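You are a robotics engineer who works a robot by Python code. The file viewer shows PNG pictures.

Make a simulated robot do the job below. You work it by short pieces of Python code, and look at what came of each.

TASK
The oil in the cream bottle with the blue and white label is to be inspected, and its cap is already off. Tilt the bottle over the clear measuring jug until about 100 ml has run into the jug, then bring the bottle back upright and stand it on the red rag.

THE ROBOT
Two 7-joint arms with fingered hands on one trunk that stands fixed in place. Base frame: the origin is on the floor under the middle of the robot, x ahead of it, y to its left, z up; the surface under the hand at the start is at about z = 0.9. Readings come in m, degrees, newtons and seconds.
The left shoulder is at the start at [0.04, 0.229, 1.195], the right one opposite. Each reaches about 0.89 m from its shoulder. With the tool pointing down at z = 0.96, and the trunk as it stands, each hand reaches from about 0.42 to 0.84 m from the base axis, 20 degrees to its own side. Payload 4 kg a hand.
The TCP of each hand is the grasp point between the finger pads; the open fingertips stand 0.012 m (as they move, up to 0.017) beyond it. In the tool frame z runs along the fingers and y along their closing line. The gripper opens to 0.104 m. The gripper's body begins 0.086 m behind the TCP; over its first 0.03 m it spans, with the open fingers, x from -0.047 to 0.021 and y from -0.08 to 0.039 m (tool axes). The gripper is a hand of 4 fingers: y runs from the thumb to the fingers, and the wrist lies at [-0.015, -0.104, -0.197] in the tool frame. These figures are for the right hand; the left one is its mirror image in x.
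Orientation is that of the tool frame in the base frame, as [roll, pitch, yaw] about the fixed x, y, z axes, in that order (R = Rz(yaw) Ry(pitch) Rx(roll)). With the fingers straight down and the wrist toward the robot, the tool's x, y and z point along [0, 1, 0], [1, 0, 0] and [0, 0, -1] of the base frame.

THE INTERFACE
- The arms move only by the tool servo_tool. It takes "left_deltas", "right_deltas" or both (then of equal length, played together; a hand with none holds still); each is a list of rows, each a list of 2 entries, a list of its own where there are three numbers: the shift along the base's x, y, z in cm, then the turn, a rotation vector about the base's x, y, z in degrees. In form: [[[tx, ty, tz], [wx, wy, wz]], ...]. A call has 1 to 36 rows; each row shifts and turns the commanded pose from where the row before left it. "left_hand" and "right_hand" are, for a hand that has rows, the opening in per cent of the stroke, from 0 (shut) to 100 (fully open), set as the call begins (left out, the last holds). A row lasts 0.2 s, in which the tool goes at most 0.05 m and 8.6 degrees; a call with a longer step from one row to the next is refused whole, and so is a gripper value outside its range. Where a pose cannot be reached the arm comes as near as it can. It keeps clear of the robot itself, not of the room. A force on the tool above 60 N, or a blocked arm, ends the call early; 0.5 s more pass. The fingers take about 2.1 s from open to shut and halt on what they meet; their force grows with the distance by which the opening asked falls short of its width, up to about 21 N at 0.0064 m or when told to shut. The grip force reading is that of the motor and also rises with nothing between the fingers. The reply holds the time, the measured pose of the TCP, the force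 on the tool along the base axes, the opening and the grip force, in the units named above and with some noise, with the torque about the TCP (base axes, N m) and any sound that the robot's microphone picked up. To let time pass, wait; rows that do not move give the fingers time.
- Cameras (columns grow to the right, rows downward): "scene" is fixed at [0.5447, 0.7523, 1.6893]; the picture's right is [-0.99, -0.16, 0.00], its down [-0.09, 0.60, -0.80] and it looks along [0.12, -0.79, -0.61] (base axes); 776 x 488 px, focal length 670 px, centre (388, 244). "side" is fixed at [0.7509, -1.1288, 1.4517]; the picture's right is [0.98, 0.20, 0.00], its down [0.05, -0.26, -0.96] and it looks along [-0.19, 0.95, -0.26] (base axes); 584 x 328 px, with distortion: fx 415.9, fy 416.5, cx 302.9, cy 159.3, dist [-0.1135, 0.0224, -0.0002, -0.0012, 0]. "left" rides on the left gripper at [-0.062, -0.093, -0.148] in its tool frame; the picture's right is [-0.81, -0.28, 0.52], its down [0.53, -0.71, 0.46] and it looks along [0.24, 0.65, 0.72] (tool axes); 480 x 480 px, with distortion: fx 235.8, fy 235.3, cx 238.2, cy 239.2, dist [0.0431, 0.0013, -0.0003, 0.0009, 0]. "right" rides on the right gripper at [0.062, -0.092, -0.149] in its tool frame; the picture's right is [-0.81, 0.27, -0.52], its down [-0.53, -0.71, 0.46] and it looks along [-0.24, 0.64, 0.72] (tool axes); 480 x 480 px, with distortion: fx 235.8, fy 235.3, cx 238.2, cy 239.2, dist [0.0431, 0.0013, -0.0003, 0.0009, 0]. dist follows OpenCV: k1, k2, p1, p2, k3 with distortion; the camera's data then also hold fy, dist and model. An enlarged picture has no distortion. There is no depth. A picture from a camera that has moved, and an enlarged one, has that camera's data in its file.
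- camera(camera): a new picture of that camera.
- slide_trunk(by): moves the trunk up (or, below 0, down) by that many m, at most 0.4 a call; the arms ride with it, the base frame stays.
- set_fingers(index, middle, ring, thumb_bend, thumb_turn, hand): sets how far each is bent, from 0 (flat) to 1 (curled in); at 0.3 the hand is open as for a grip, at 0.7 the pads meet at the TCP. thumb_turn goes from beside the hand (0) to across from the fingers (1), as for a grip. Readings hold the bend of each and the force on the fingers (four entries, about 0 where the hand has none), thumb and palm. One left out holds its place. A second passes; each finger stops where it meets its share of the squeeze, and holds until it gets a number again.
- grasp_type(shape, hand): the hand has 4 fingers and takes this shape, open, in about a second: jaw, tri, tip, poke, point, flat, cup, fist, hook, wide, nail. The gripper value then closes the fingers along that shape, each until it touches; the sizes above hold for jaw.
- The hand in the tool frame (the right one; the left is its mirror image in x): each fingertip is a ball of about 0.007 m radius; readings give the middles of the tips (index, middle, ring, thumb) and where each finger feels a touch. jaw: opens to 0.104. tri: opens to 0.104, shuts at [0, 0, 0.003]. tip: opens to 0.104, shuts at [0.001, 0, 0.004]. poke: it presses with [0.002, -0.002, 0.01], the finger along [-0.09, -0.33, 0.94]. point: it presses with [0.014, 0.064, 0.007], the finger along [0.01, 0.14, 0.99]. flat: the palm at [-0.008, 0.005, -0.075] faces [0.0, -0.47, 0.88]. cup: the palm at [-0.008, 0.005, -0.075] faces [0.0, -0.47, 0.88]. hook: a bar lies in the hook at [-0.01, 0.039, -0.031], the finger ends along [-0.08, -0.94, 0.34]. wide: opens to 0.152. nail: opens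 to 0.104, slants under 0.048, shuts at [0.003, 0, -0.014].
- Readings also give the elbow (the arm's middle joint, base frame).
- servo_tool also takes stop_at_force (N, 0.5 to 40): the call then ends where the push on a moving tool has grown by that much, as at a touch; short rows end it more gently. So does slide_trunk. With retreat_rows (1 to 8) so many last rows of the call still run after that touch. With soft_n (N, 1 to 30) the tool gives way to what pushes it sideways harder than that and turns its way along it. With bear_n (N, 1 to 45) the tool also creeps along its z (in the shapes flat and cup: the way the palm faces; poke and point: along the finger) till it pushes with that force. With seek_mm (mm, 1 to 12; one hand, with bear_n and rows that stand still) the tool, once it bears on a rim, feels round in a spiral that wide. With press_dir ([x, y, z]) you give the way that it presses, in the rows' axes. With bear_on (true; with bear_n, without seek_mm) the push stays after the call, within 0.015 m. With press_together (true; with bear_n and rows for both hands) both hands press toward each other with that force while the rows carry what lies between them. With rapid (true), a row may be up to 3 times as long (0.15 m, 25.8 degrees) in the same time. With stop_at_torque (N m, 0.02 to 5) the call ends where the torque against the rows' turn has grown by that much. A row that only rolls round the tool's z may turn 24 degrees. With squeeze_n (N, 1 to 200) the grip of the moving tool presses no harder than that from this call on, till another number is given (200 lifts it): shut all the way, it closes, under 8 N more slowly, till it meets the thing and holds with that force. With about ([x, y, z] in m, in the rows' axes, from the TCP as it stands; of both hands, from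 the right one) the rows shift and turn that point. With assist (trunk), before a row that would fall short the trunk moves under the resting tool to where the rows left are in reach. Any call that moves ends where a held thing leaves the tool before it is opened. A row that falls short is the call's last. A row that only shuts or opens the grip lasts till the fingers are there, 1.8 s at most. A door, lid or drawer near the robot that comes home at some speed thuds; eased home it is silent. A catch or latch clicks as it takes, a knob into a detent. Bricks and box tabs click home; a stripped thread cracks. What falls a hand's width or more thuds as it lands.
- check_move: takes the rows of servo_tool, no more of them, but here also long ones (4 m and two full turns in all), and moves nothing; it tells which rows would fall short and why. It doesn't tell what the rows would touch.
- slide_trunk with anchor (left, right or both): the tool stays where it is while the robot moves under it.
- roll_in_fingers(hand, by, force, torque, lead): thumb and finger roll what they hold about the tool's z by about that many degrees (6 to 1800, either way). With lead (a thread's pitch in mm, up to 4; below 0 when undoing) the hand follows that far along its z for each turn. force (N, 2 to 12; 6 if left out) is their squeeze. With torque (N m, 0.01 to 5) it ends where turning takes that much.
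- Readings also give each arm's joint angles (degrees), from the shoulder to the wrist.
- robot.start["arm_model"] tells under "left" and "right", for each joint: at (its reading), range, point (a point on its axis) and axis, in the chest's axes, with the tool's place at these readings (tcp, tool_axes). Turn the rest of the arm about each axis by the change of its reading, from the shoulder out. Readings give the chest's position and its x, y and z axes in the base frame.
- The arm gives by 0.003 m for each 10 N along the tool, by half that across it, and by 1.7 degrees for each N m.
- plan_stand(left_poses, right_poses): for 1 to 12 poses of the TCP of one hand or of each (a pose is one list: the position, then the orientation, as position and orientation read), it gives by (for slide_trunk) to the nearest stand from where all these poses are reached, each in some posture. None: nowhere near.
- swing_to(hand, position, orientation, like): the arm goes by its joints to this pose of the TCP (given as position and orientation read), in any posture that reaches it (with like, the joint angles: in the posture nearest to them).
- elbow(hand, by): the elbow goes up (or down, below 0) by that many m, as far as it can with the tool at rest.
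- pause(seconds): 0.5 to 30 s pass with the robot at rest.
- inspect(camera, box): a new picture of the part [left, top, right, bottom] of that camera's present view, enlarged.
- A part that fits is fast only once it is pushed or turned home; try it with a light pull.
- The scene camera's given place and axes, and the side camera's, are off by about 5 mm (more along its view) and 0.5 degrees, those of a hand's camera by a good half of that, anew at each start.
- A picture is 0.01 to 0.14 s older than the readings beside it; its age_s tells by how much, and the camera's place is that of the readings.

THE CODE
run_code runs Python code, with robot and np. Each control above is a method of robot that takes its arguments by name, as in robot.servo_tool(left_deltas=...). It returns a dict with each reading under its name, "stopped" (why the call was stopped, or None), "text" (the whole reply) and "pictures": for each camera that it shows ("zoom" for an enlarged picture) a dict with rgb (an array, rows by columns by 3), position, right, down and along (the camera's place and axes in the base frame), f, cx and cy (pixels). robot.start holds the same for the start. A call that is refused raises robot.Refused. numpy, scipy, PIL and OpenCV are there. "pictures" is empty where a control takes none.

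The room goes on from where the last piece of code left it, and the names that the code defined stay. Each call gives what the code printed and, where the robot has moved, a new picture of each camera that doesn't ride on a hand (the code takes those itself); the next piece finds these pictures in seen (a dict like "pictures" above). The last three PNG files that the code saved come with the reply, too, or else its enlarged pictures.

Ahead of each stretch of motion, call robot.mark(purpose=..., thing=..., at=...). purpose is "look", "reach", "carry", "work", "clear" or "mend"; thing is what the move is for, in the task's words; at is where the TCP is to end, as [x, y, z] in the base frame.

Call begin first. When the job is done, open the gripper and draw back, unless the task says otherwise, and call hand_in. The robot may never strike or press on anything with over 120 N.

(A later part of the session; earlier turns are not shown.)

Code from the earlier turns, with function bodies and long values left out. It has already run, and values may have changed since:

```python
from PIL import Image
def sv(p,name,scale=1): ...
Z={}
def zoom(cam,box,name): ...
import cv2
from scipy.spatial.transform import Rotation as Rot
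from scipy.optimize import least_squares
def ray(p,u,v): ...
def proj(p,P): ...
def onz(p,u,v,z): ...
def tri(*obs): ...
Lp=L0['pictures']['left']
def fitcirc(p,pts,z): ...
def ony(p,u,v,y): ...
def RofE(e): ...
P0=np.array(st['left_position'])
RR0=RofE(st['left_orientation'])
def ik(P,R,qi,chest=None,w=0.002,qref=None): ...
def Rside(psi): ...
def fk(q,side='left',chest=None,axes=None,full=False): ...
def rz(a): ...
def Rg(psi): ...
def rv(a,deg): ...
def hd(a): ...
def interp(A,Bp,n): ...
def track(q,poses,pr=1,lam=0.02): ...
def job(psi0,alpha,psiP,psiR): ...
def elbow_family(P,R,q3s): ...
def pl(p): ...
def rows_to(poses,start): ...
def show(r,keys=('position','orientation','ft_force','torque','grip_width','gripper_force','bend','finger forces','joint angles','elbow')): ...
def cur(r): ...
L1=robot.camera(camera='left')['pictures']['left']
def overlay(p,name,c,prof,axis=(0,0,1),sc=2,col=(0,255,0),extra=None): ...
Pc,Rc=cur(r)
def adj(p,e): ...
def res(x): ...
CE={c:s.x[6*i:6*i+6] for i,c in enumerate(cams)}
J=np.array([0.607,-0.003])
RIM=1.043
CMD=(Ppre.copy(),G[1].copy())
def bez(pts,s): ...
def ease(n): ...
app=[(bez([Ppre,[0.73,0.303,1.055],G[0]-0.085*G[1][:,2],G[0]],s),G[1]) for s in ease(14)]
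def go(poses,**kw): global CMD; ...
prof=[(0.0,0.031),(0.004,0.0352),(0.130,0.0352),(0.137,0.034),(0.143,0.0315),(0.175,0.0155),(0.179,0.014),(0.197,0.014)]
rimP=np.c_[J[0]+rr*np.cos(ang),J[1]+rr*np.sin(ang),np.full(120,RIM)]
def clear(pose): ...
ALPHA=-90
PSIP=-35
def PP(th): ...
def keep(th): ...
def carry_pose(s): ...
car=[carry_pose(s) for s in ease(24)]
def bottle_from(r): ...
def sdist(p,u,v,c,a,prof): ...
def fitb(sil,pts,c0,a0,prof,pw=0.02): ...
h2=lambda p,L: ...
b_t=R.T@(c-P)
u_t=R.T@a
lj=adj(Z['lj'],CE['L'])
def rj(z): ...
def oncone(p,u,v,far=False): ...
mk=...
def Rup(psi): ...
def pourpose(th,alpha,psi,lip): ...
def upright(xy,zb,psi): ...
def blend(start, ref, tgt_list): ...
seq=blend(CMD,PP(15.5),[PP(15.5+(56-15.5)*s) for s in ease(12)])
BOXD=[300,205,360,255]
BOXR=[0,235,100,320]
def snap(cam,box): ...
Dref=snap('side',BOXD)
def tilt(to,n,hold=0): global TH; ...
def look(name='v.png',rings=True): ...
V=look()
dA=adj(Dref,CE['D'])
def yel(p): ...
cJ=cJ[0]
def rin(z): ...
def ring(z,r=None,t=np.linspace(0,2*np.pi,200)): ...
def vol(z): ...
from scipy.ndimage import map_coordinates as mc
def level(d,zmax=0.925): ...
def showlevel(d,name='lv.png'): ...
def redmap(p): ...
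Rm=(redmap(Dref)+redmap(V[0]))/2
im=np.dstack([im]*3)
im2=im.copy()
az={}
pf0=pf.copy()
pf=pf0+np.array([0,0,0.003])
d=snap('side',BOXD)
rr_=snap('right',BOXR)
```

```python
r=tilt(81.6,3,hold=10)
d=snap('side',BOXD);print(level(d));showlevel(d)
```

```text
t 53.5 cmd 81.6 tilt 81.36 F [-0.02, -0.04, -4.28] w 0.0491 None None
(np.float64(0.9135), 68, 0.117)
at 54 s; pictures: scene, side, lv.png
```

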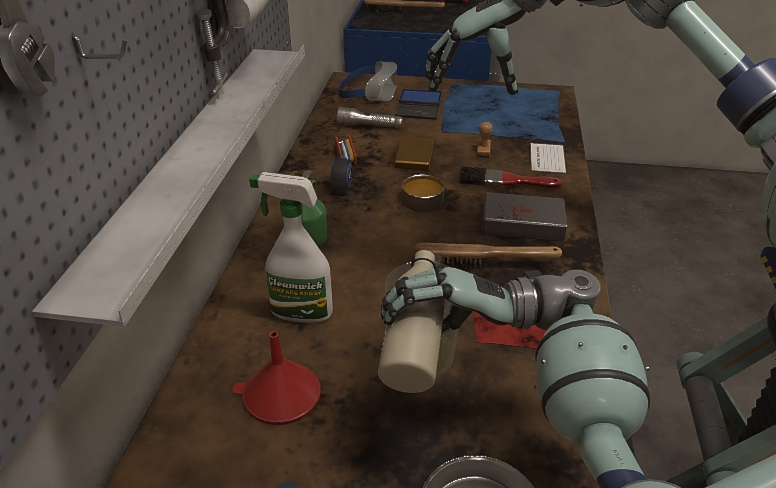

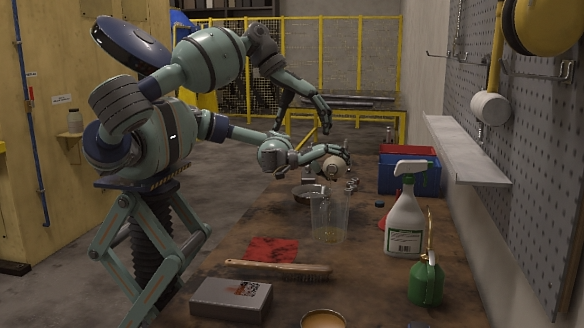

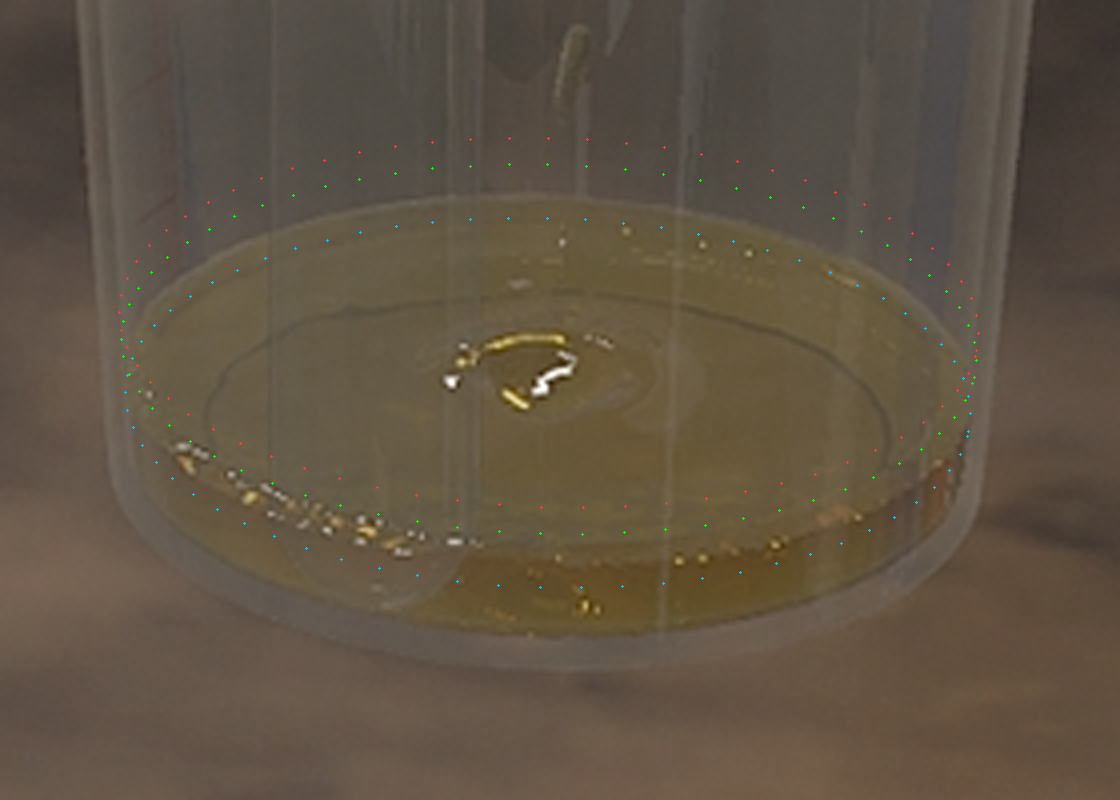

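```python
r=tilt(82.1,2,hold=10)
d=snap('side',BOXD);print(level(d));showlevel(d)
```

```text
t 59.1 cmd 82.1 tilt 81.96 F [0.16, -0.07, -4.16] w 0.0491 None None
(np.float64(0.9162), 88, 0.096)
at 60 s; pictures: scene, side, lv.png
```

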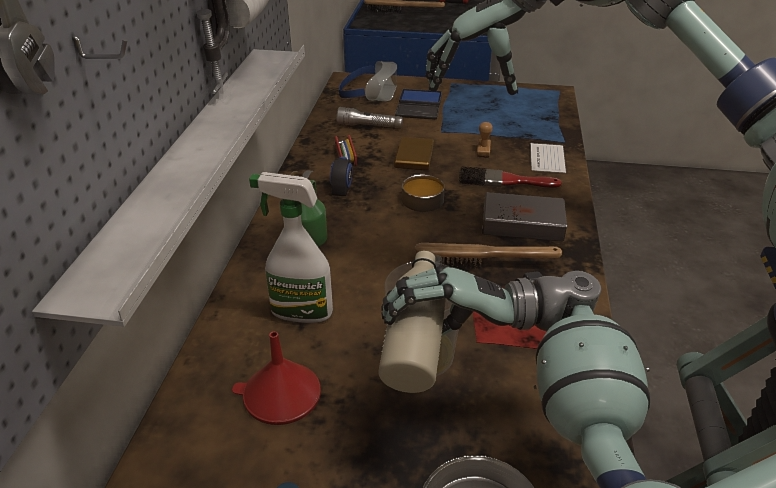

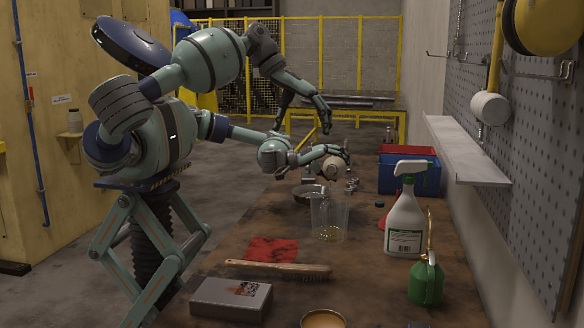

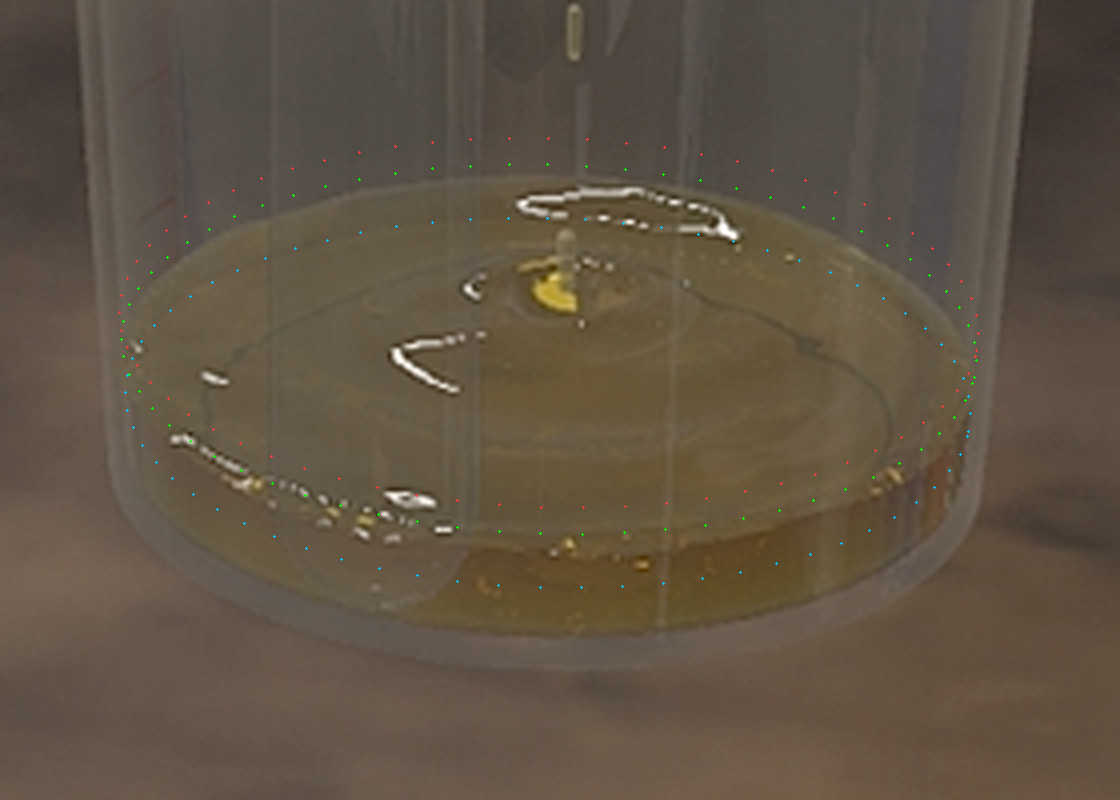

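```python
r=go([PP(82.1)]*9+[PP(82.1+(68-82.1)*s) for s in ease(6)]+[PP(68)]*12);TH=68
print(r['clock'],r['left_mean force'],r['stopped'])
d=snap('side',BOXD);print(level(d));showlevel(d);V=look()
```

```text
67.5 [-0.1, 0.03, -3.9] None
(np.float64(0.9136), 68, 0.035)
at 68 s; pictures: scene, side, lv.png, v.png
```

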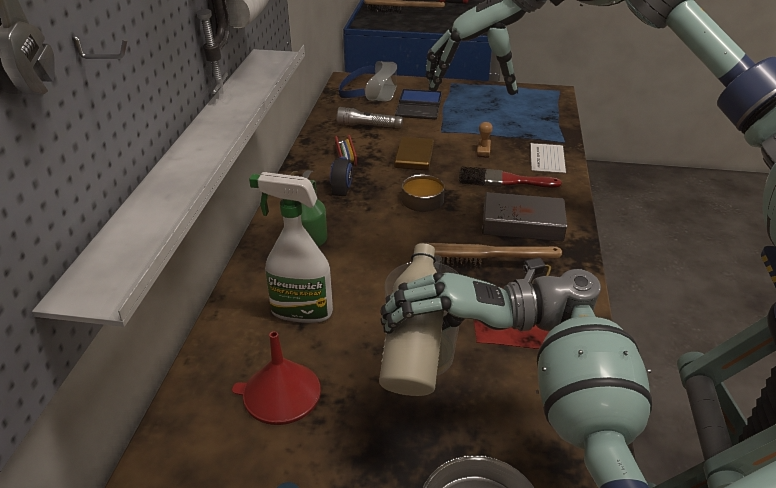

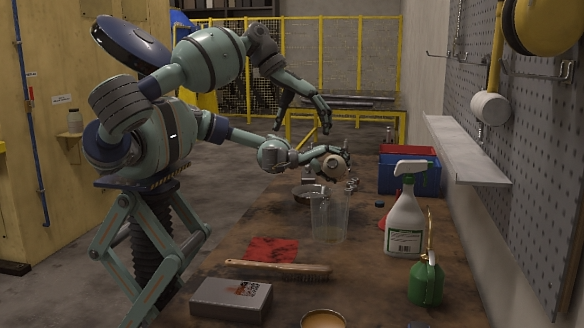

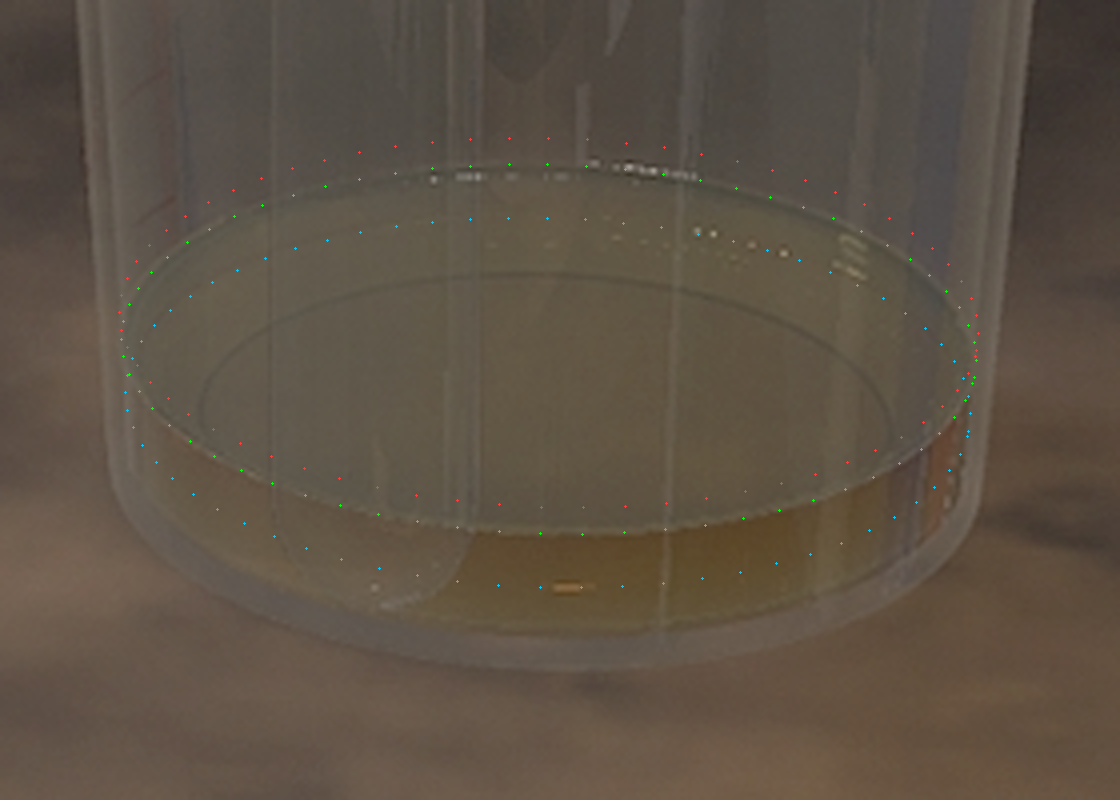

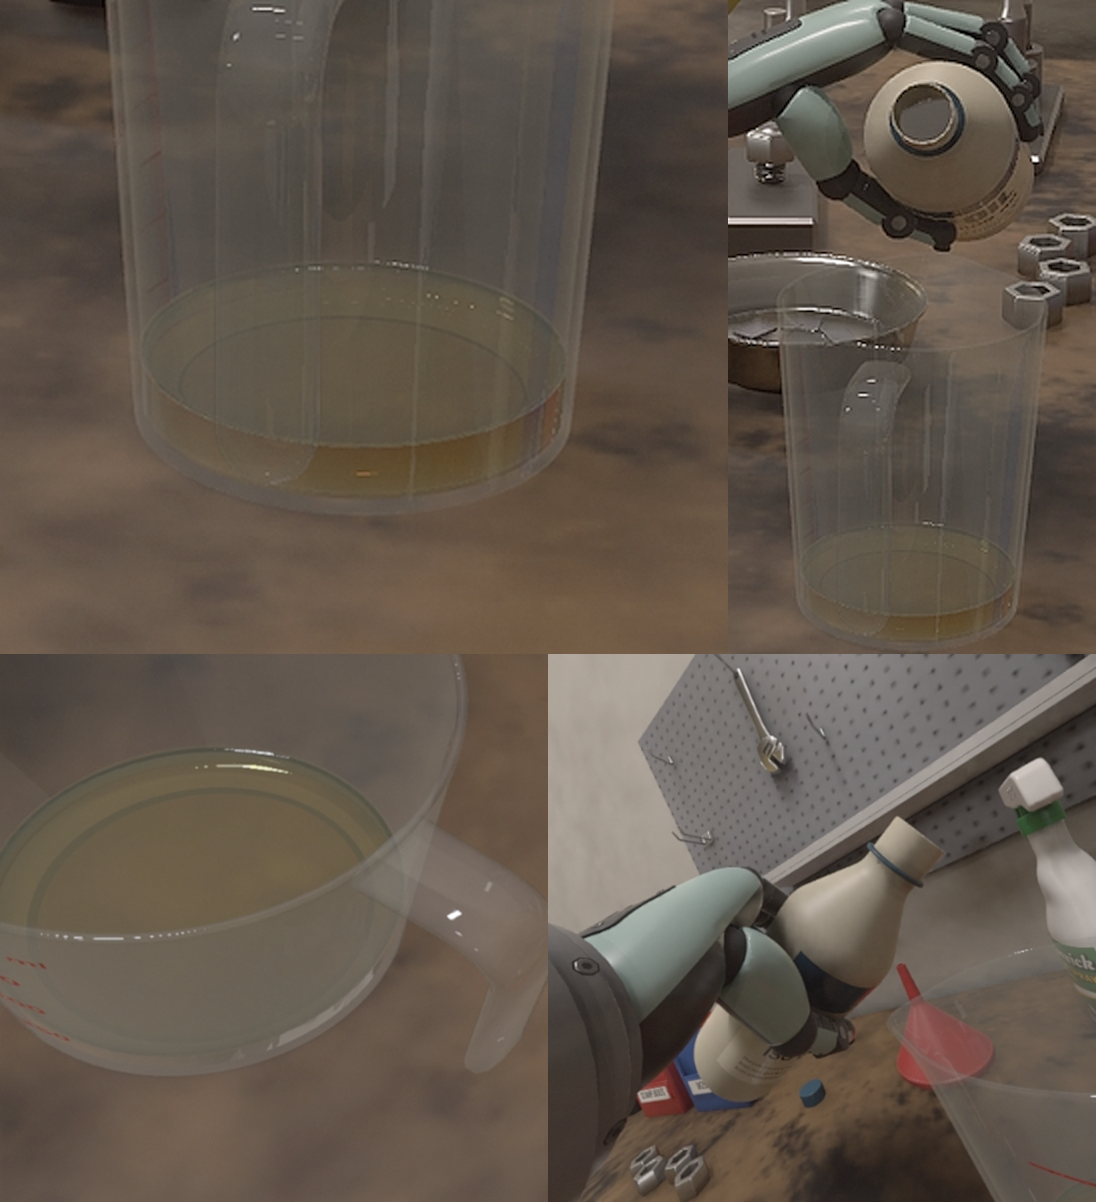

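```python
ds=[snap('side',BOXD) for i in range(4)]
avg=np.mean([x['rgb'].astype(float) for x in ds],0)
x=avg[60:290,150:430];x=np.clip((x-x.min())/(np.percentile(x,99.7)-x.min()),0,1)
Image.fromarray(cv2.resize((255*x).astype(np.uint8),None,fx=5,fy=5,interpolation=cv2.INTER_CUBIC)).save('a.png')
def fit_ring(pts,z0,c0):
    # ring on the jug's axis: unknown x, z, r (y held)
    def f(x):
        P=np.array([onz(dA,u,v,x[1]) for u,v in pts]);return (np.hypot(P[:,0]-x[0],P[:,1]-c0[1])-x[2])*1000
    s=least_squares(f,[c0[0],z0,0.048],x_scale=0.001);return s.x,s.fun.round(2)
f4=lambda L:[(150+(u+.5)/4-.5,90+(v+.5)/4-.5) for u,v in L]
print('surface',fit_ring(f4([(122,352),(185,243),(325,182),(510,160),(700,177),(860,227),(975,360),(900,461),(745,516),(560,532),(380,512),(215,454)]),0.917,cJ))
print('foot',fit_ring([(110+u/2,v/2) for u,v in [(178,418),(230,363),(352,343),(480,368),(527,422),(470,477),(352,497),(235,477)]],0.901,cJ))
# outer wall silhouettes
for (ul,vl),(ur,vr) in [((78,10),(1033,10)),((92,220),(1009,220)),((107,460),(987,460))]:
    (a1,b1),(a2,b2)=f4([(ul,vl),(ur,vr)])
    o,d1=ray(dA,a1,b1);o,d2=ray(dA,a2,b2)
    def near(d):
        t=((cJ-o[:2])@d[:2])/(d[:2]@d[:2]);return o+t*d
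    A,Bb=near(d1),near(d2);print('wall',A,Bb,np.linalg.norm(A[:2]-cJ),np.linalg.norm(Bb[:2]-cJ))
for rr0 in (0.0,0.001,-0.001,-0.002):
    out=[]
    for (u,v) in [(168,563),(137,583),(163,433),(115,472),(155,308),(147,188),(139,75)]:
        o,dd=ray(dA,150+(u+.5)/4-.5,(v+.5)/4-.5);t=np.linspace(1.1,1.4,30001);Pp=o+np.outer(t,dd)
        ff=np.hypot(Pp[:,0]-cJ[0],Pp[:,1]-cJ[1])-rj(Pp[:,2])-0.001-rr0;i=np.where(np.diff(np.sign(ff)))[0]
        q=Pp[i[-1]] if len(i) else Pp[ff.argmin()]
        out.append((round(q[2],4),round(np.degrees(np.arctan2(q[1]-cJ[1],q[0]-cJ[0]))%360)))
    print(rr0,out)
```

```text
surface (array([0.6062, 0.9182, 0.0489]), array([ 0.02, -0.46,  0.26,  0.3 , -0.05, -0.07, -0.25,  0.03,  0.11,
        0.13, -0.03, -0.  ]))
foot (array([0.6061, 0.901 , 0.04  ]), array([-0.06, -0.58, -0.32,  0.91,  0.16, -1.  , -0.12,  0.99]))
wall [ 0.5531 -0.0159  0.9585] [ 0.6601 -0.0022  0.9615] 0.05382245767524263 0.054225824115044445
wall [ 0.5547 -0.0155  0.9326] [ 0.6581 -0.0023  0.9356] 0.05215049719019571 0.05219124939587752
wall [ 0.5565 -0.0151  0.9026] [ 0.6564 -0.0024  0.9057] 0.05033154822206677 0.05045338087661138
0.0 [(np.float64(0.9215), 156), (np.float64(0.9218), 164), (np.float64(0.9375), 156), (np.float64(0.9373), 169), (np.float64(0.9531), 156), (np.float64(0.9681), 156), (np.float64(0.9821), 157)]
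0.001 [(np.float64(0.9207), 154), (np.float64(0.9208), 162), (np.float64(0.9368), 154), (np.float64(0.9362), 166), (np.float64(0.9524), 154), (np.float64(0.9673), 155), (np.float64(0.9814), 155)]
-0.001 [(np.float64(0.9223), 158), (np.float64(0.9228), 166), (np.float64(0.9383), 157), (np.float64(0.9385), 171), (np.float64(0.9539), 157), (np.float64(0.9688), 158), (np.float64(0.9828), 158)]
-0.002 [(np.float64(0.9231), 159), (np.float64(0.9239), 169), (np.float64(0.9391), 159), (np.float64(0.9399), 175), (np.float64(0.9547), 159), (np.float64(0.9696), 160), (np.float64(0.9835), 160)]
at 68 s; pictures: a.png
```

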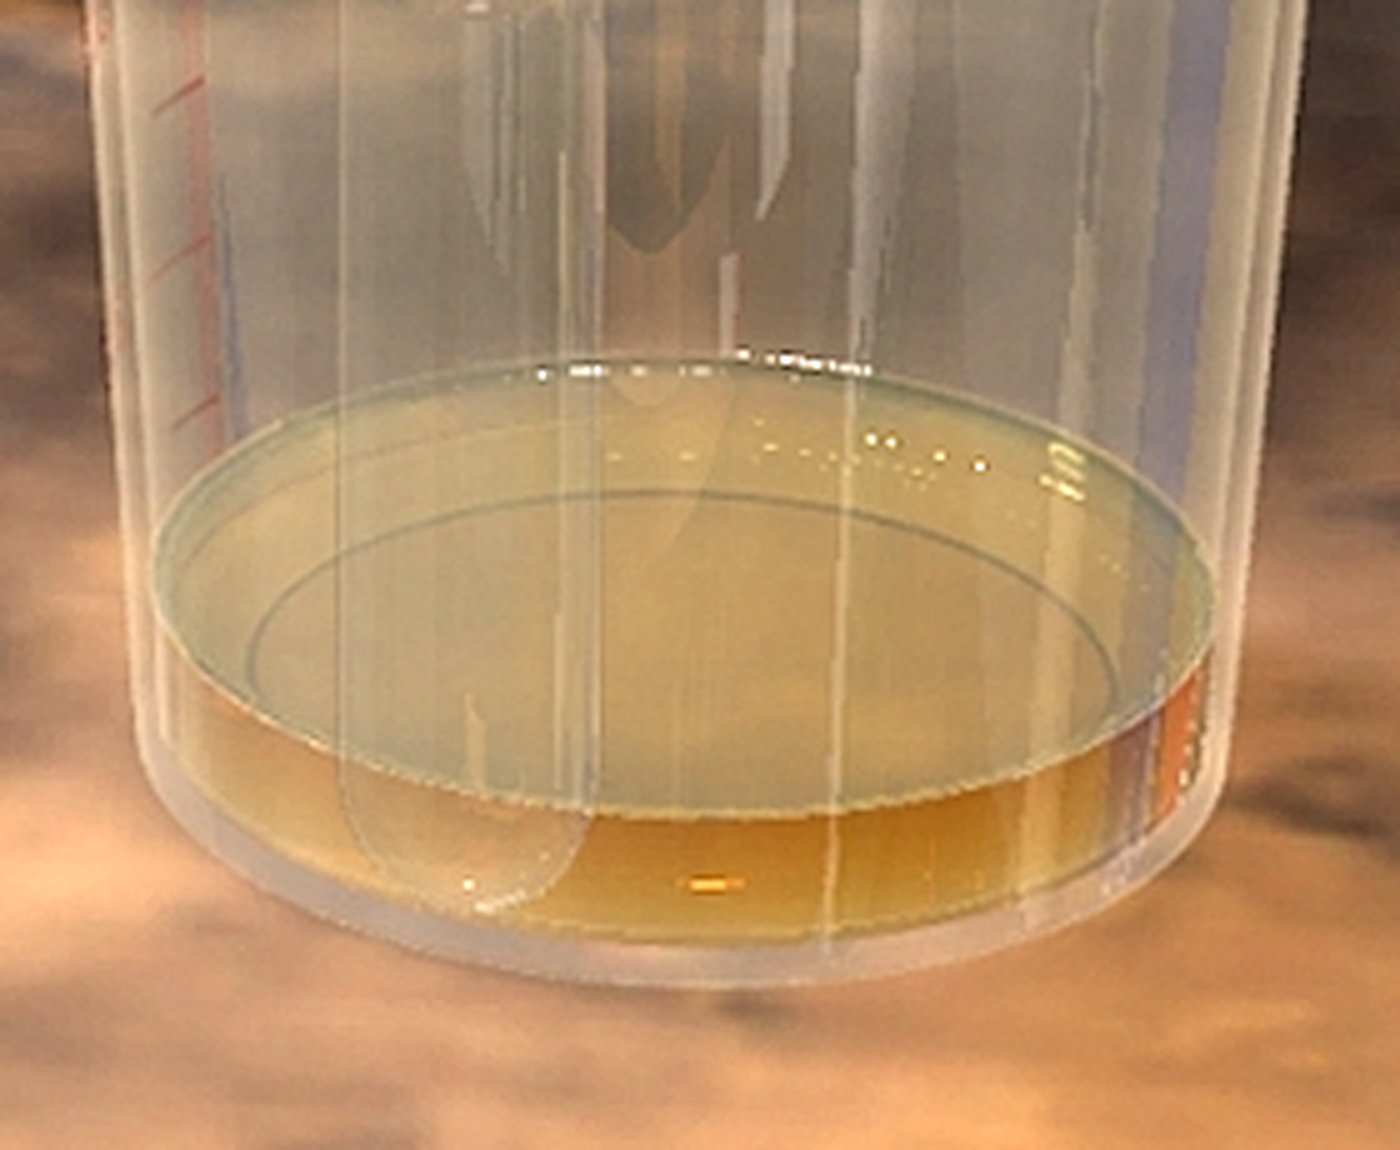

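```python
zoom('left',[105,130,365,400],'l6');zoom('scene',[370,235,470,405],'s6')
c,a=bottle_from(r)
overlay(adj(Z['l6'],CE['L']),'o1.png',c,prof,a);overlay(adj(Z['s6'],CE['S']),'o2.png',c,prof,a)
RAG=np.array([0.457,-0.114]);PSIR=-80
def mid_of(pose): return pose[0]+pose[1]@(b_t+0.09*u_t)
def sm(x): x=np.clip(x,0,1);return x*x*(3-2*x)
def ret_pose(s):
    th=68*(1-sm(s/0.42));psi=PSIP+(PSIR-PSIP)*sm((s-0.2)/0.45)
    R=rv(hd(ALPHA+90),th)@Rup(psi)
    k=sm((s-0.16)/0.84)
    m0=mid_of(PP(0));me=np.r_[RAG,0.914+0.09]
    m=bez([m0,m0+[-0.085,0.035,0.005],[0.445,0.11,1.065],[0.457,-0.07,1.06],[RAG[0],RAG[1],1.045],me],k)+(mid_of(PP(th))-m0)
    return m-R@(b_t+0.09*u_t),R
def clear2(pose):
    P,R=pose
    hand=[([x,y,z],0.011) for x in (-0.006,0.011,0.028) for y,z in ((0.034,0.004),(0.046,-0.016),(0.05,-0.045),(0.032,-0.085))]
    Hs=np.array([P+R@np.array(c) for c,_ in hand])
    return round(min(np.linalg.norm(rimP-h,axis=1).min() for h in Hs)-0.011,3)
ret=[ret_pose(s) for s in np.linspace(0,1,37)[1:]]
rw=np.array(rows_to(ret,CMD));o=track(np.array(r['left_joint angles']),ret,lam=0.001)
for p,w,q in zip(ret,rw,o):
    pts=fk(q[0],full=True)[2]
    print((p[0]+p[1]@b_t).round(3),[float(x) for x in clear(p)],clear2(p),np.linalg.norm(w,axis=1).round(1),q[0].round(0),pts[3].round(2))
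print(robot.check_move(left_deltas=rows_to(ret,CMD))['text'])
```

```text
l6 (480, 480, 3) {'position': array([0.4697, 0.0091, 1.1027]), 'right': array([ 0.4459, -0.7941, -0.4129]), 'down': array([-0.1881,  0.3679, -0.9106]), 'along': array([0.8752, 0.4837, 0.0146]), 'f': 424.6, 'cx': 245.8, 'cy': 195.2, 'age_s': 0.03}
s6 (488, 776, 3) {'position': array([0.5447, 0.7523, 1.6893]), 'right': array([-0.9878, -0.1556,  0.    ]), 'down': array([-0.0942,  0.5979, -0.796 ]), 'along': array([ 0.1239, -0.7863, -0.6053]), 'f': 1924.4, 'cx': 296.1, 'cy': 25.8, 'age_s': 0.032}
[0.607 0.195 1.05 ] [0.019, 0.0202, 1.018] 0.066 [0.  0.9] [ 66.  31. -77. 119. -19. -97.  90.] [0.34 0.38 1.07]
[0.607 0.194 1.046] [0.0201, 0.019, 1.015] 0.067 [0.  2.4] [ 65.  31. -76. 119. -18. -97.  91.] [0.34 0.38 1.07]
[0.607 0.192 1.041] [0.0216, 0.0174, 1.011] 0.068 [0.  3.7] [ 64.  32. -74. 119. -18. -97.  94.] [0.34 0.38 1.06]
[0.607 0.19  1.034] [0.0232, 0.0159, 1.005] 0.069 [0.1 4.8] [ 63.  32. -72. 120. -17. -96.  97.] [0.33 0.39 1.06]
[0.607 0.189 1.027] [0.0264, 0.0167, 1.0] 0.071 [0.3 5.6] [ 61.  33. -70. 120. -16. -95. 101.] [0.33 0.39 1.05]
[0.607 0.187 1.018] [0.0295, 0.0181, 0.993] 0.074 [0.4 6.2] [ 59.  34. -68. 121. -15. -93. 106.] [0.32 0.4  1.05]
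[0.605 0.185 1.008] [0.0331, 0.0208, 0.987] 0.077 [0.6 6.6] [ 57.  35. -65. 122. -14. -92. 111.] [0.31 0.4  1.04]
[0.6   0.184 0.998] [0.038, 0.0257, 0.98] 0.08 [0.8 6.7] [ 54.  37. -62. 124. -12. -90. 116.] [0.3  0.41 1.03]
[0.594 0.182 0.989] [0.044, 0.0328, 0.974] 0.082 [1.  6.7] [ 51.  39. -59. 126. -10. -87. 121.] [0.29 0.43 1.03]
[0.585 0.18  0.981] [0.0513, 0.0416, 0.97] 0.084 [1.1 6.6] [ 48.  42. -57. 128.  -7. -83. 126.] [0.27 0.44 1.02]
[0.574 0.176 0.976] [0.0582, 0.0516, 0.968] 0.085 [1.2 6.3] [ 46.  45. -54. 131.  -4. -78. 130.] [0.25 0.46 1.02]
[0.562 0.17  0.972] [0.0638, 0.0617, 0.967] 0.085 [1.3 5.9] [ 43.  49. -52. 133.  -2. -73. 134.] [0.23 0.47 1.02]
[0.549 0.163 0.969] [0.0681, 0.0715, 0.967] 0.082 [1.4 5.3] [ 40.  52. -51. 134.   0. -67. 137.] [0.22 0.49 1.03]
[0.536 0.154 0.968] [0.0709, 0.0767, 0.968] 0.077 [1.5 4.7] [ 38.  55. -50. 136.   2. -62. 139.] [0.2  0.5  1.03]
[0.523 0.143 0.968] [0.0722, 0.0744, 0.968] 0.071 [1.8 4.3] [ 38.  56. -50. 137.   3. -57. 139.] [0.2  0.5  1.04]
[0.511 0.129 0.969] [0.0686, 0.0686, 0.969] 0.065 [2.  4.2] [ 38.  57. -51. 138.   5. -54. 138.] [0.2  0.51 1.04]
[0.499 0.113 0.969] [0.063, 0.0615, 0.969] 0.058 [2.2 4.1] [ 38.  57. -52. 139.   6. -52. 136.] [0.2  0.5  1.04]
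[0.489 0.093 0.969] [0.057, 0.051, 0.969] 0.048 [2.3 3.9] [ 40.  55. -53. 140.   8. -51. 134.] [0.2  0.5  1.04]
[0.48  0.071 0.969] [0.0516, 0.0427, 0.969] 0.039 [2.4 3.5] [ 41.  53. -55. 140.   9. -50. 132.] [0.21 0.49 1.03]
[0.473 0.047 0.968] [0.0479, 0.0381, 0.968] 0.033 [2.5 3. ] [ 42.  50. -57. 139.   9. -50. 130.] [0.23 0.48 1.03]
[0.468 0.023 0.967] [0.0468, 0.0381, 0.967] 0.031 [2.5 2.4] [ 43.  47. -59. 138.  10. -51. 129.] [0.24 0.46 1.02]
[ 0.463 -0.     0.965] [0.0484, 0.0426, 0.965] 0.028 [2.4 1.7] [ 44.  43. -61. 137.   9. -52. 128.] [0.25 0.44 1.01]
[ 0.461 -0.023  0.962] [0.0526, 0.0502, 0.962] 0.031 [2.3 0.9] [ 45.  39. -62. 136.   8. -54. 127.] [0.26 0.42 1.  ]
[ 0.459 -0.043  0.959] [0.0585, 0.0594, 0.959] 0.033 [2.1 0.1] [ 45.  35. -63. 135.   6. -56. 127.] [0.27 0.4  0.99]
[ 0.458 -0.061  0.956] [0.0651, 0.0692, 0.956] 0.037 [1.8 0. ] [ 45.  31. -65. 133.   4. -58. 127.] [0.28 0.38 0.98]
[ 0.457 -0.076  0.952] [0.0716, 0.0783, 0.952] 0.041 [1.6 0. ] [ 44.  28. -66. 132.   2. -59. 127.] [0.28 0.37 0.97]
[ 0.457 -0.088  0.947] [0.0774, 0.0863, 0.947] 0.046 [1.3 0. ] [ 44.  26. -66. 130.   1. -59. 127.] [0.28 0.36 0.97]
[ 0.457 -0.097  0.942] [0.0822, 0.0929, 0.942] 0.051 [1. 0.] [ 44.  25. -67. 129.  -1. -59. 127.] [0.29 0.35 0.97]
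[ 0.457 -0.104  0.937] [0.0858, 0.0981, 0.937] 0.055 [0.8 0. ] [ 43.  24. -68. 128.  -2. -59. 127.] [0.28 0.34 0.96]
[ 0.457 -0.109  0.932] [0.0883, 0.1019, 0.932] 0.058 [0.7 0. ] [ 43.  23. -68. 127.  -3. -59. 127.] [0.28 0.34 0.96]
[ 0.457 -0.111  0.928] [0.0899, 0.1047, 0.928] 0.061 [0.6 0. ] [ 42.  23. -68. 126.  -4. -58. 127.] [0.28 0.34 0.96]
[ 0.457 -0.113  0.923] [0.0908, 0.1068, 0.923] 0.062 [0.5 0. ] [ 42.  22. -69. 126.  -4. -58. 127.] [0.28 0.33 0.95]
[ 0.457 -0.114  0.919] [0.0912, 0.1082, 0.919] 0.063 [0.4 0. ] [ 41.  22. -69. 126.  -5. -57. 127.] [0.28 0.33 0.95]
[ 0.457 -0.114  0.917] [0.0914, 0.1092, 0.917] 0.064 [0.3 0. ] [ 41.  22. -69. 125.  -5. -57. 127.] [0.28 0.33 0.95]
[ 0.457 -0.114  0.915] [0.0914, 0.1098, 0.915] 0.064 [0.2 0. ] [ 41.  22. -69. 125.  -5. -56. 128.] [0.28 0.33 0.95]
[ 0.457 -0.114  0.914] [0.0914, 0.11, 0.914] 0.065 [0.1 0. ] [ 41.  22. -69. 125.  -6. -56. 128.] [0.28 0.33 0.95]
every row is in reach
left fingertips at the last pose, as now bent (base frame): [[0.491, -0.132, 1.007], [0.493, -0.127, 0.992], [0.495, -0.118, 0.978], [0.428, -0.142, 1.002]]
at 68 s; pictures: scene, side, s6.png, o1.png, o2.png
```

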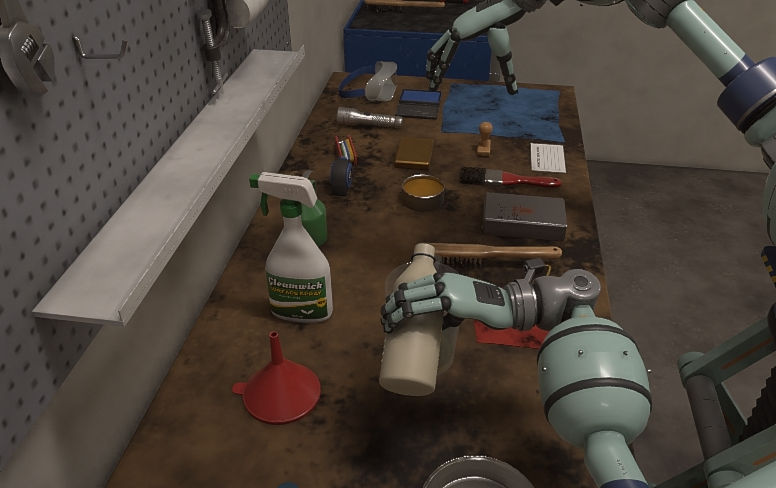

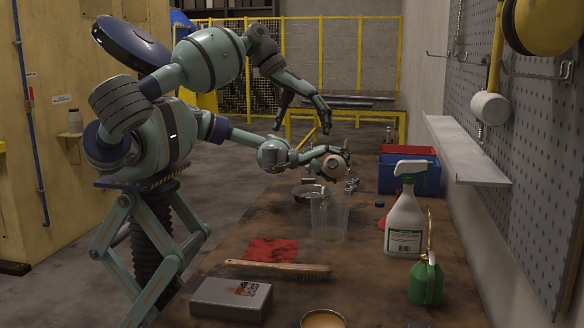

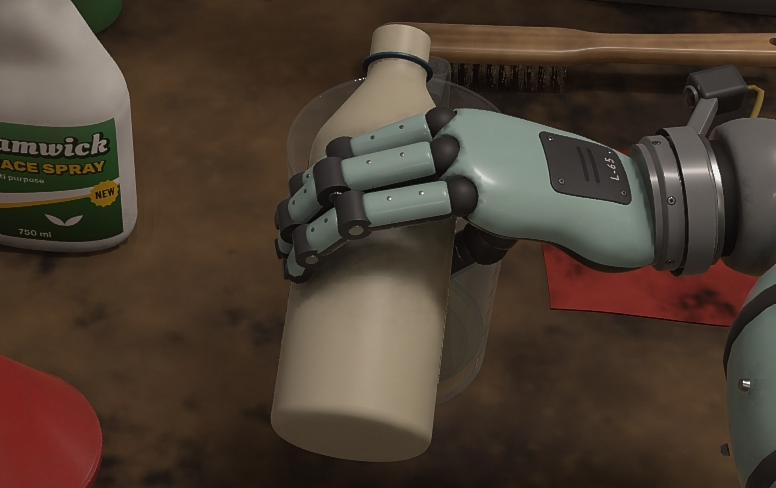

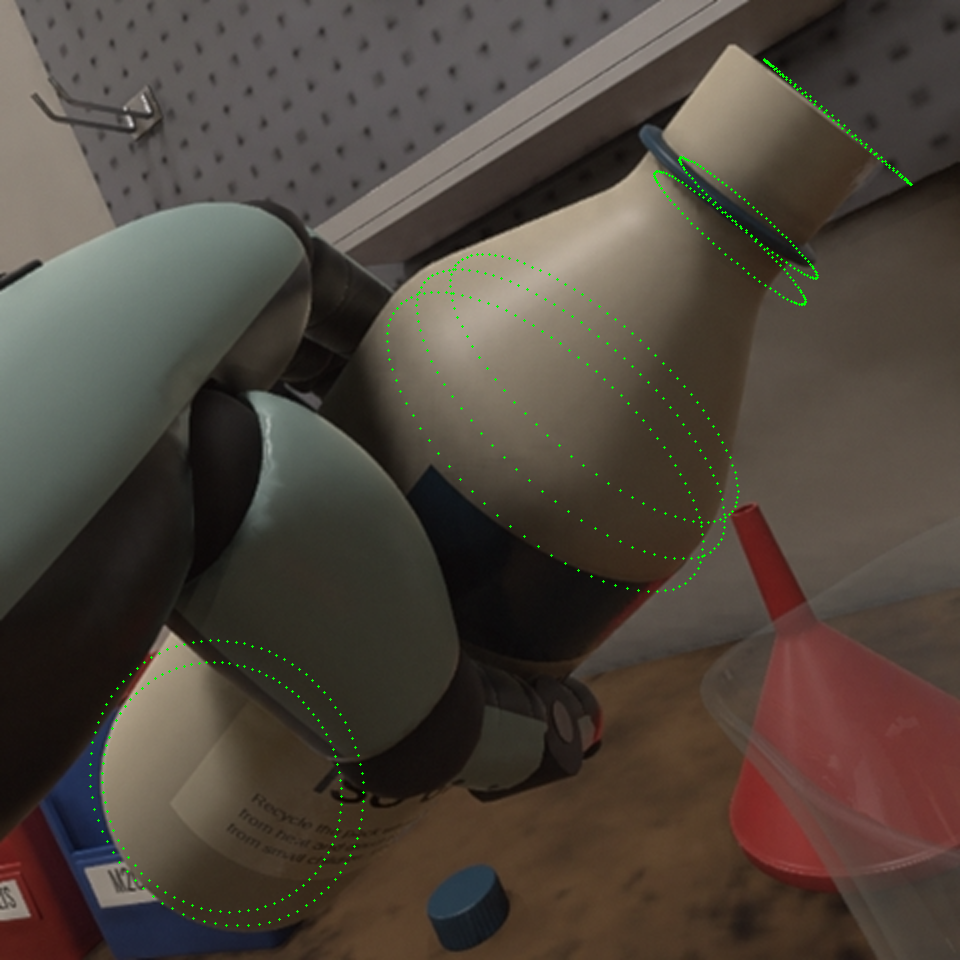

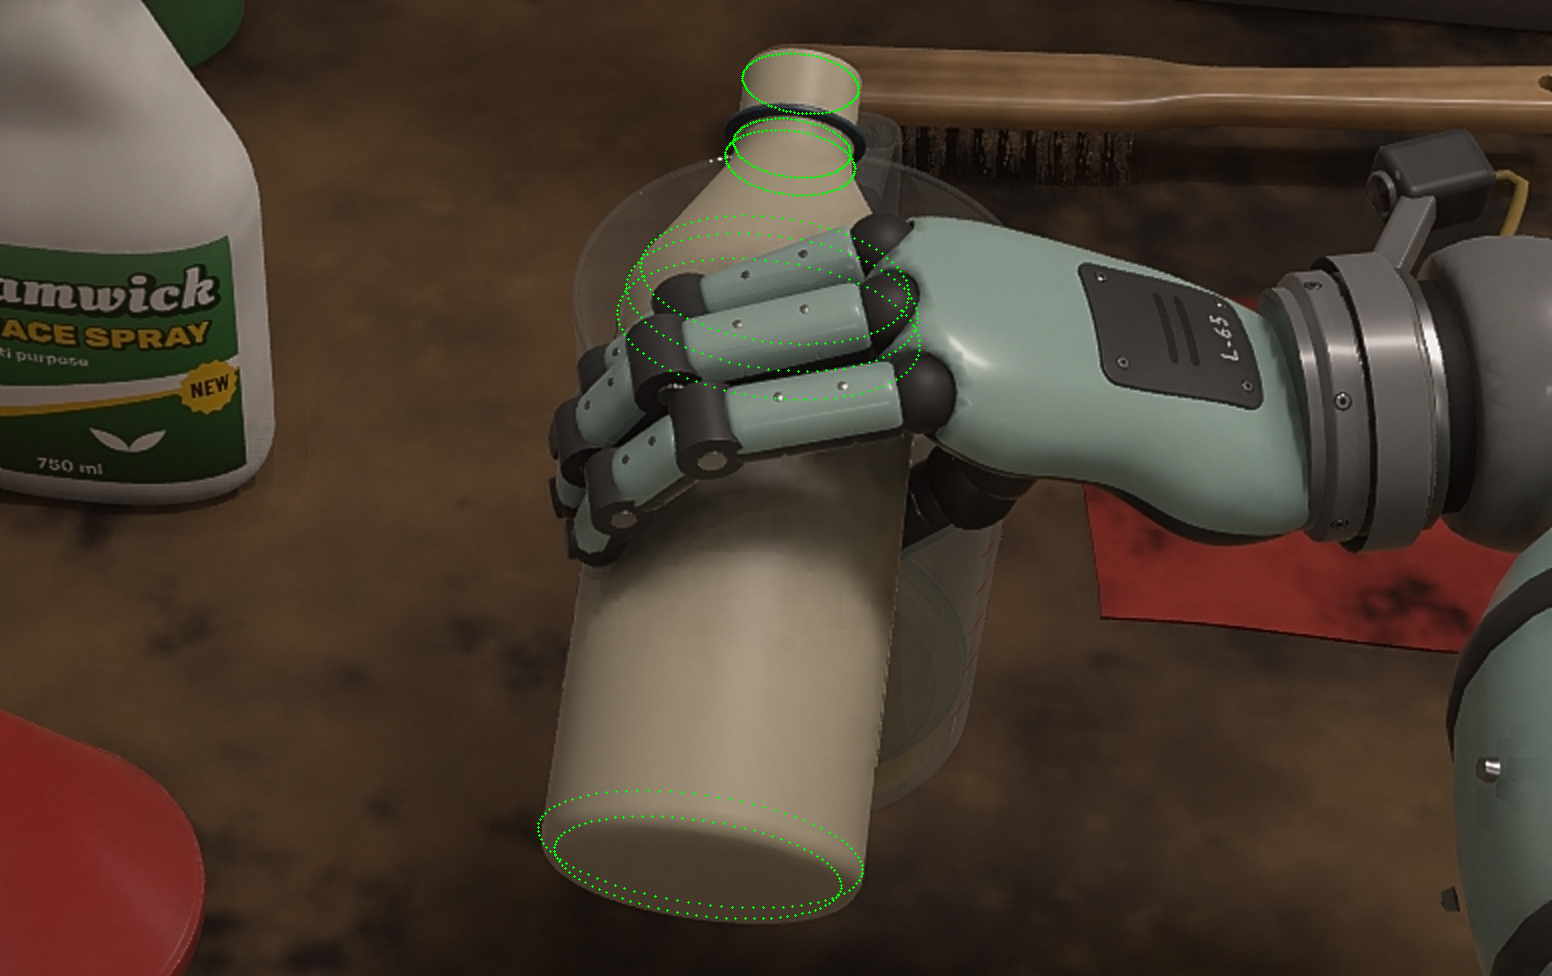

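```python
l6=adj(Z['l6'],CE['L']);s6=adj(Z['s6'],CE['S'])
sil=h2(l6,[(335,385),(372,323),(640,605),(590,655),(385,850),(330,900),(245,932),(140,884),(102,775),(130,690),(700,86),(845,197)])+h2(s6,[(548,770),(572,620),(905,520),(872,810),(740,923),(620,905),(800,47),(741,95),(860,105)])
pts=[(l6,803/2,103/2,0.197)]
c,a=fitb(sil,pts,*bottle_from(r),prof)
# tool pose that belongs to this hand picture, from the camera's fixed mount
def camM(p): return np.array([p['right'],p['down'],p['along']]).T
mounts=[(RR0.T@camM(Lp),RR0.T@(Lp['position']-P0)),(Rc.T@camM(L1),Rc.T@(L1['position']-Pc))]
print(mounts)
P,R=cur(r);print(R.T@camM(Z['l6']),R.T@(Z['l6']['position']-P))
u_old=u_t.copy();b_t=R.T@(c-P);u_t=R.T@a;print(b_t,u_t,np.degrees(np.arccos(u_t@u_old)),np.degrees(np.arccos(a[2])))
THN=float(np.degrees(np.arccos(a[2])))
def ret_pose(s,psiE,psiM):
    th=THN*(1-sm(s/0.44));psi=PSIP+(psiM-PSIP)*sm((s-0.2)/0.42)+(psiE-psiM)*sm((s-0.6)/0.35)
    R=rv(hd(ALPHA+90),th)@Rup(psi)
    k=sm((s-0.16)/0.84)
    m0=mid_of(PP(0));me=np.r_[RAG,0.916+0.09]
    m=bez([m0,m0+[-0.085,0.03,0.01],[0.45,0.10,1.08],[0.457,-0.07,1.075],[RAG[0],RAG[1],1.055],me],k)+(mid_of(PP(th))-m0)
    return m-R@(b_t+0.09*u_t),R
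for psiE,psiM in ((-80,-80),(-70,-70),(-62,-66)):
    ret=[ret_pose(s,psiE,psiM) for s in np.linspace(0,1,35)[1:]]
    ret[:8]=blend(CMD,PP(THN),ret[:8])
    o=track(np.array(r['left_joint angles']),ret,lam=0.001);pts_=fk(o[-1][0],full=True)[2]
    print(psiE,'q4max',max(x[0][3] for x in o).round(0),'err',max(x[1] for x in o).round(4),o[-1][0].round(0),pts_[3].round(3),pts_[5].round(3),min(min(clear(p)[:2]) for p in ret),min(clear2(p) for p in ret))
    print(robot.check_move(left_deltas=rows_to(ret,CMD))['text'])
```

```text
res [-0.8 -0.3 -0.4 -0.2 -0.3 -0.6 -0.6 -0.6 -1.1 -0.3  0.1 -0.2 -0.4 -0.5
  0.8  0.9  0.5  0.9  0.4  0.3  0.1  0.2  0.1]
[(array([[-0.8091,  0.5352,  0.2426],
       [-0.2761, -0.7107,  0.647 ],
       [ 0.5187,  0.4565,  0.723 ]]), array([-0.0633, -0.093 , -0.1488])), (array([[-0.8092,  0.5344,  0.2442],
       [-0.2758, -0.7125,  0.6451],
       [ 0.5188,  0.4546,  0.724 ]]), array([-0.0618, -0.0937, -0.1483]))]
[[-0.8101  0.5336  0.2426]
 [-0.2766 -0.7129  0.6443]
 [ 0.5168  0.4549  0.7254]] [-0.0626 -0.0921 -0.1498]
[ 0.0896 -0.0062  0.0133] [-0.9305  0.0739 -0.3587] 2.4304349040290614 65.42147797664063
code20:14: RuntimeWarning: invalid value encountered in sqrt
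  return round(D.min(),4),round(Dh,4),round(base[2]-0.035*np.sqrt(1-u[2]**2),3)
-80 q4max 139.0 err 0.0 [ 42.  22. -69. 125.  -5. -58. 125.] [0.28  0.332 0.952] [0.321 0.035 1.054] 0.0167 0.027
every row is in reach
left fingertips at the last pose, as now bent (base frame): [[0.49, -0.133, 1.01], [0.492, -0.127, 0.995], [0.495, -0.117, 0.982], [0.427, -0.142, 1.002]]
-70 q4max 142.0 err 0.0 [ 41.  17. -72. 126. -15. -70. 131.] [0.279 0.305 0.941] [0.297 0.009 1.054] 0.0167 0.031
every row is in reach
left fingertips at the last pose, as now bent (base frame): [[0.493, -0.126, 1.01], [0.494, -0.121, 0.995], [0.495, -0.111, 0.982], [0.433, -0.147, 1.002]]
-62 q4max 143.0 err 0.0 [ 40.  13. -74. 125. -22. -80. 134.] [0.278 0.279 0.935] [ 0.282 -0.015  1.054] 0.0167 0.032
every row is in reach
left fingertips at the last pose, as now bent (base frame): [[0.494, -0.122, 1.01], [0.495, -0.116, 0.995], [0.494, -0.106, 0.982], [0.437, -0.15, 1.002]]
at 68 s; pictures: scene, side
```

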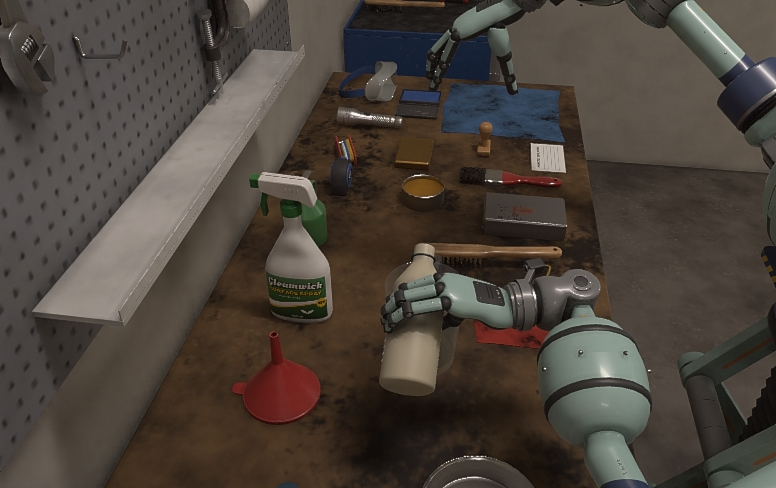

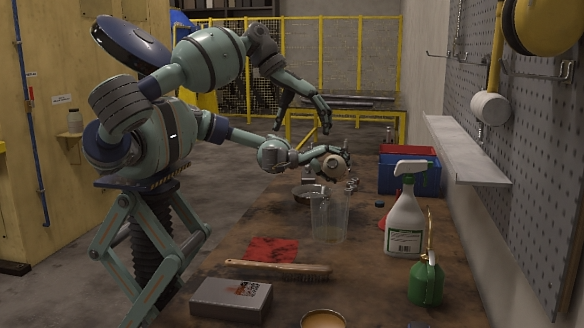

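```python
qg=np.array([60.8,19.6,-51.1,48.6,-19.7,-38.7,155.4])
for lam in (0.0,0.001,0.005):
    o=track(np.array([64.3,57.4,-63.8,109.1,4.3,-68.5,157.2]),app,lam=lam);print(lam,'grasp',o[-1][0].round(1),qg)
    o=track(qg,car,lam=lam);print('carry',o[-1][0].round(1),[48.4,39.3,-57.1,124.5,-12.0,-82.6,129.4])
    o=track(np.array([48.4,39.3,-57.1,124.5,-12.0,-82.6,129.4]),seq,lam=lam);print('tilt',o[-1][0].round(1),[63.1,32.0,-72.2,119.8,-16.1,-96.4,97.2])
print(r['left_joint angles'],r['left_elbow'])
qn=np.array(r['left_joint angles'])
for q3 in (qn[2],-90,-100):
    def f(x):
        q=np.r_[x[:2],q3,x[2:]];p,R_=fk(q);return np.r_[(p-CMD[0])*10,Rot.from_matrix(R_@CMD[1].T).as_rotvec()]
    x=least_squares(f,np.r_[qn[:2],qn[3:]]).x;qs=np.r_[x[:2],q3,x[2:]]
    for psiE in (-80,-90):
        ret=[ret_pose(s,psiE,psiE) for s in np.linspace(0,1,35)[1:]]
        o=track(qs,ret,lam=0.0);pts_=fk(o[-1][0],full=True)[2]
        print(q3,fk(qs,full=True)[2][3].round(3),psiE,'q7max',max(x[0][6] for x in o).round(0),o[-1][0].round(0),pts_[3].round(3),min(clear2(p) for p in ret))
```

```text
0.0 grasp [ 67.   22.7 -68.9  48.4 -12.8 -40.7 166.6] [ 60.8  19.6 -51.1  48.6 -19.7 -38.7 155.4]
carry [ 50.1  40.2 -59.5 124.4 -11.6 -82.7 131.2] [48.4, 39.3, -57.1, 124.5, -12.0, -82.6, 129.4]
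tilt [ 62.8  32.  -72.3 119.6 -16.8 -96.   97.4] [63.1, 32.0, -72.2, 119.8, -16.1, -96.4, 97.2]
0.001 grasp [ 66.9  22.7 -68.6  48.4 -12.9 -40.7 166.4] [ 60.8  19.6 -51.1  48.6 -19.7 -38.7 155.4]
carry [ 50.   40.2 -59.3 124.4 -11.6 -82.7 131.1] [48.4, 39.3, -57.1, 124.5, -12.0, -82.6, 129.4]
tilt [ 62.7  32.  -72.3 119.6 -16.8 -96.   97.4] [63.1, 32.0, -72.2, 119.8, -16.1, -96.4, 97.2]
0.005 grasp [ 64.6  21.7 -62.3  48.4 -15.4 -40.1 162.6] [ 60.8  19.6 -51.1  48.6 -19.7 -38.7 155.4]
carry [ 47.4  38.9 -56.2 124.4 -12.4 -82.2 128.6] [48.4, 39.3, -57.1, 124.5, -12.0, -82.6, 129.4]
tilt [ 62.4  31.9 -71.9 119.6 -17.  -95.9  97.1] [63.1, 32.0, -72.2, 119.8, -16.1, -96.4, 97.2]
[65.9, 31.4, -77.0, 118.5, -18.6, -97.6, 89.2] [0.3266, 0.3814, 1.0734]
-77.0 [0.34  0.382 1.07 ] -80 q7max 134.0 [ 42.  22. -69. 125.  -5. -58. 125.] [0.279 0.332 0.952] 0.027
-77.0 [0.34  0.382 1.07 ] -90 q7max 132.0 [ 44.  26. -68. 123.   7. -46. 118.] [0.286 0.355 0.969] 0.025
-90 [0.355 0.388 1.124] -80 q7max 146.0 [ 53.  25. -81. 125.  -7. -59. 140.] [0.317 0.347 1.002] 0.027
-90 [0.355 0.388 1.124] -90 q7max 144.0 [ 56.  29. -80. 123.   1. -45. 134.] [0.317 0.369 1.016] 0.025
-100 [0.363 0.384 1.166] -80 q7max 154.0 [ 62.  26. -90. 125.  -9. -61. 150.] [0.341 0.351 1.041] 0.027
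-100 [0.363 0.384 1.166] -90 q7max 152.0 [ 64.  30. -89. 123.  -3. -45. 145.] [0.336 0.373 1.053] 0.025
at 68 s; pictures: none, as the robot has not moved
```

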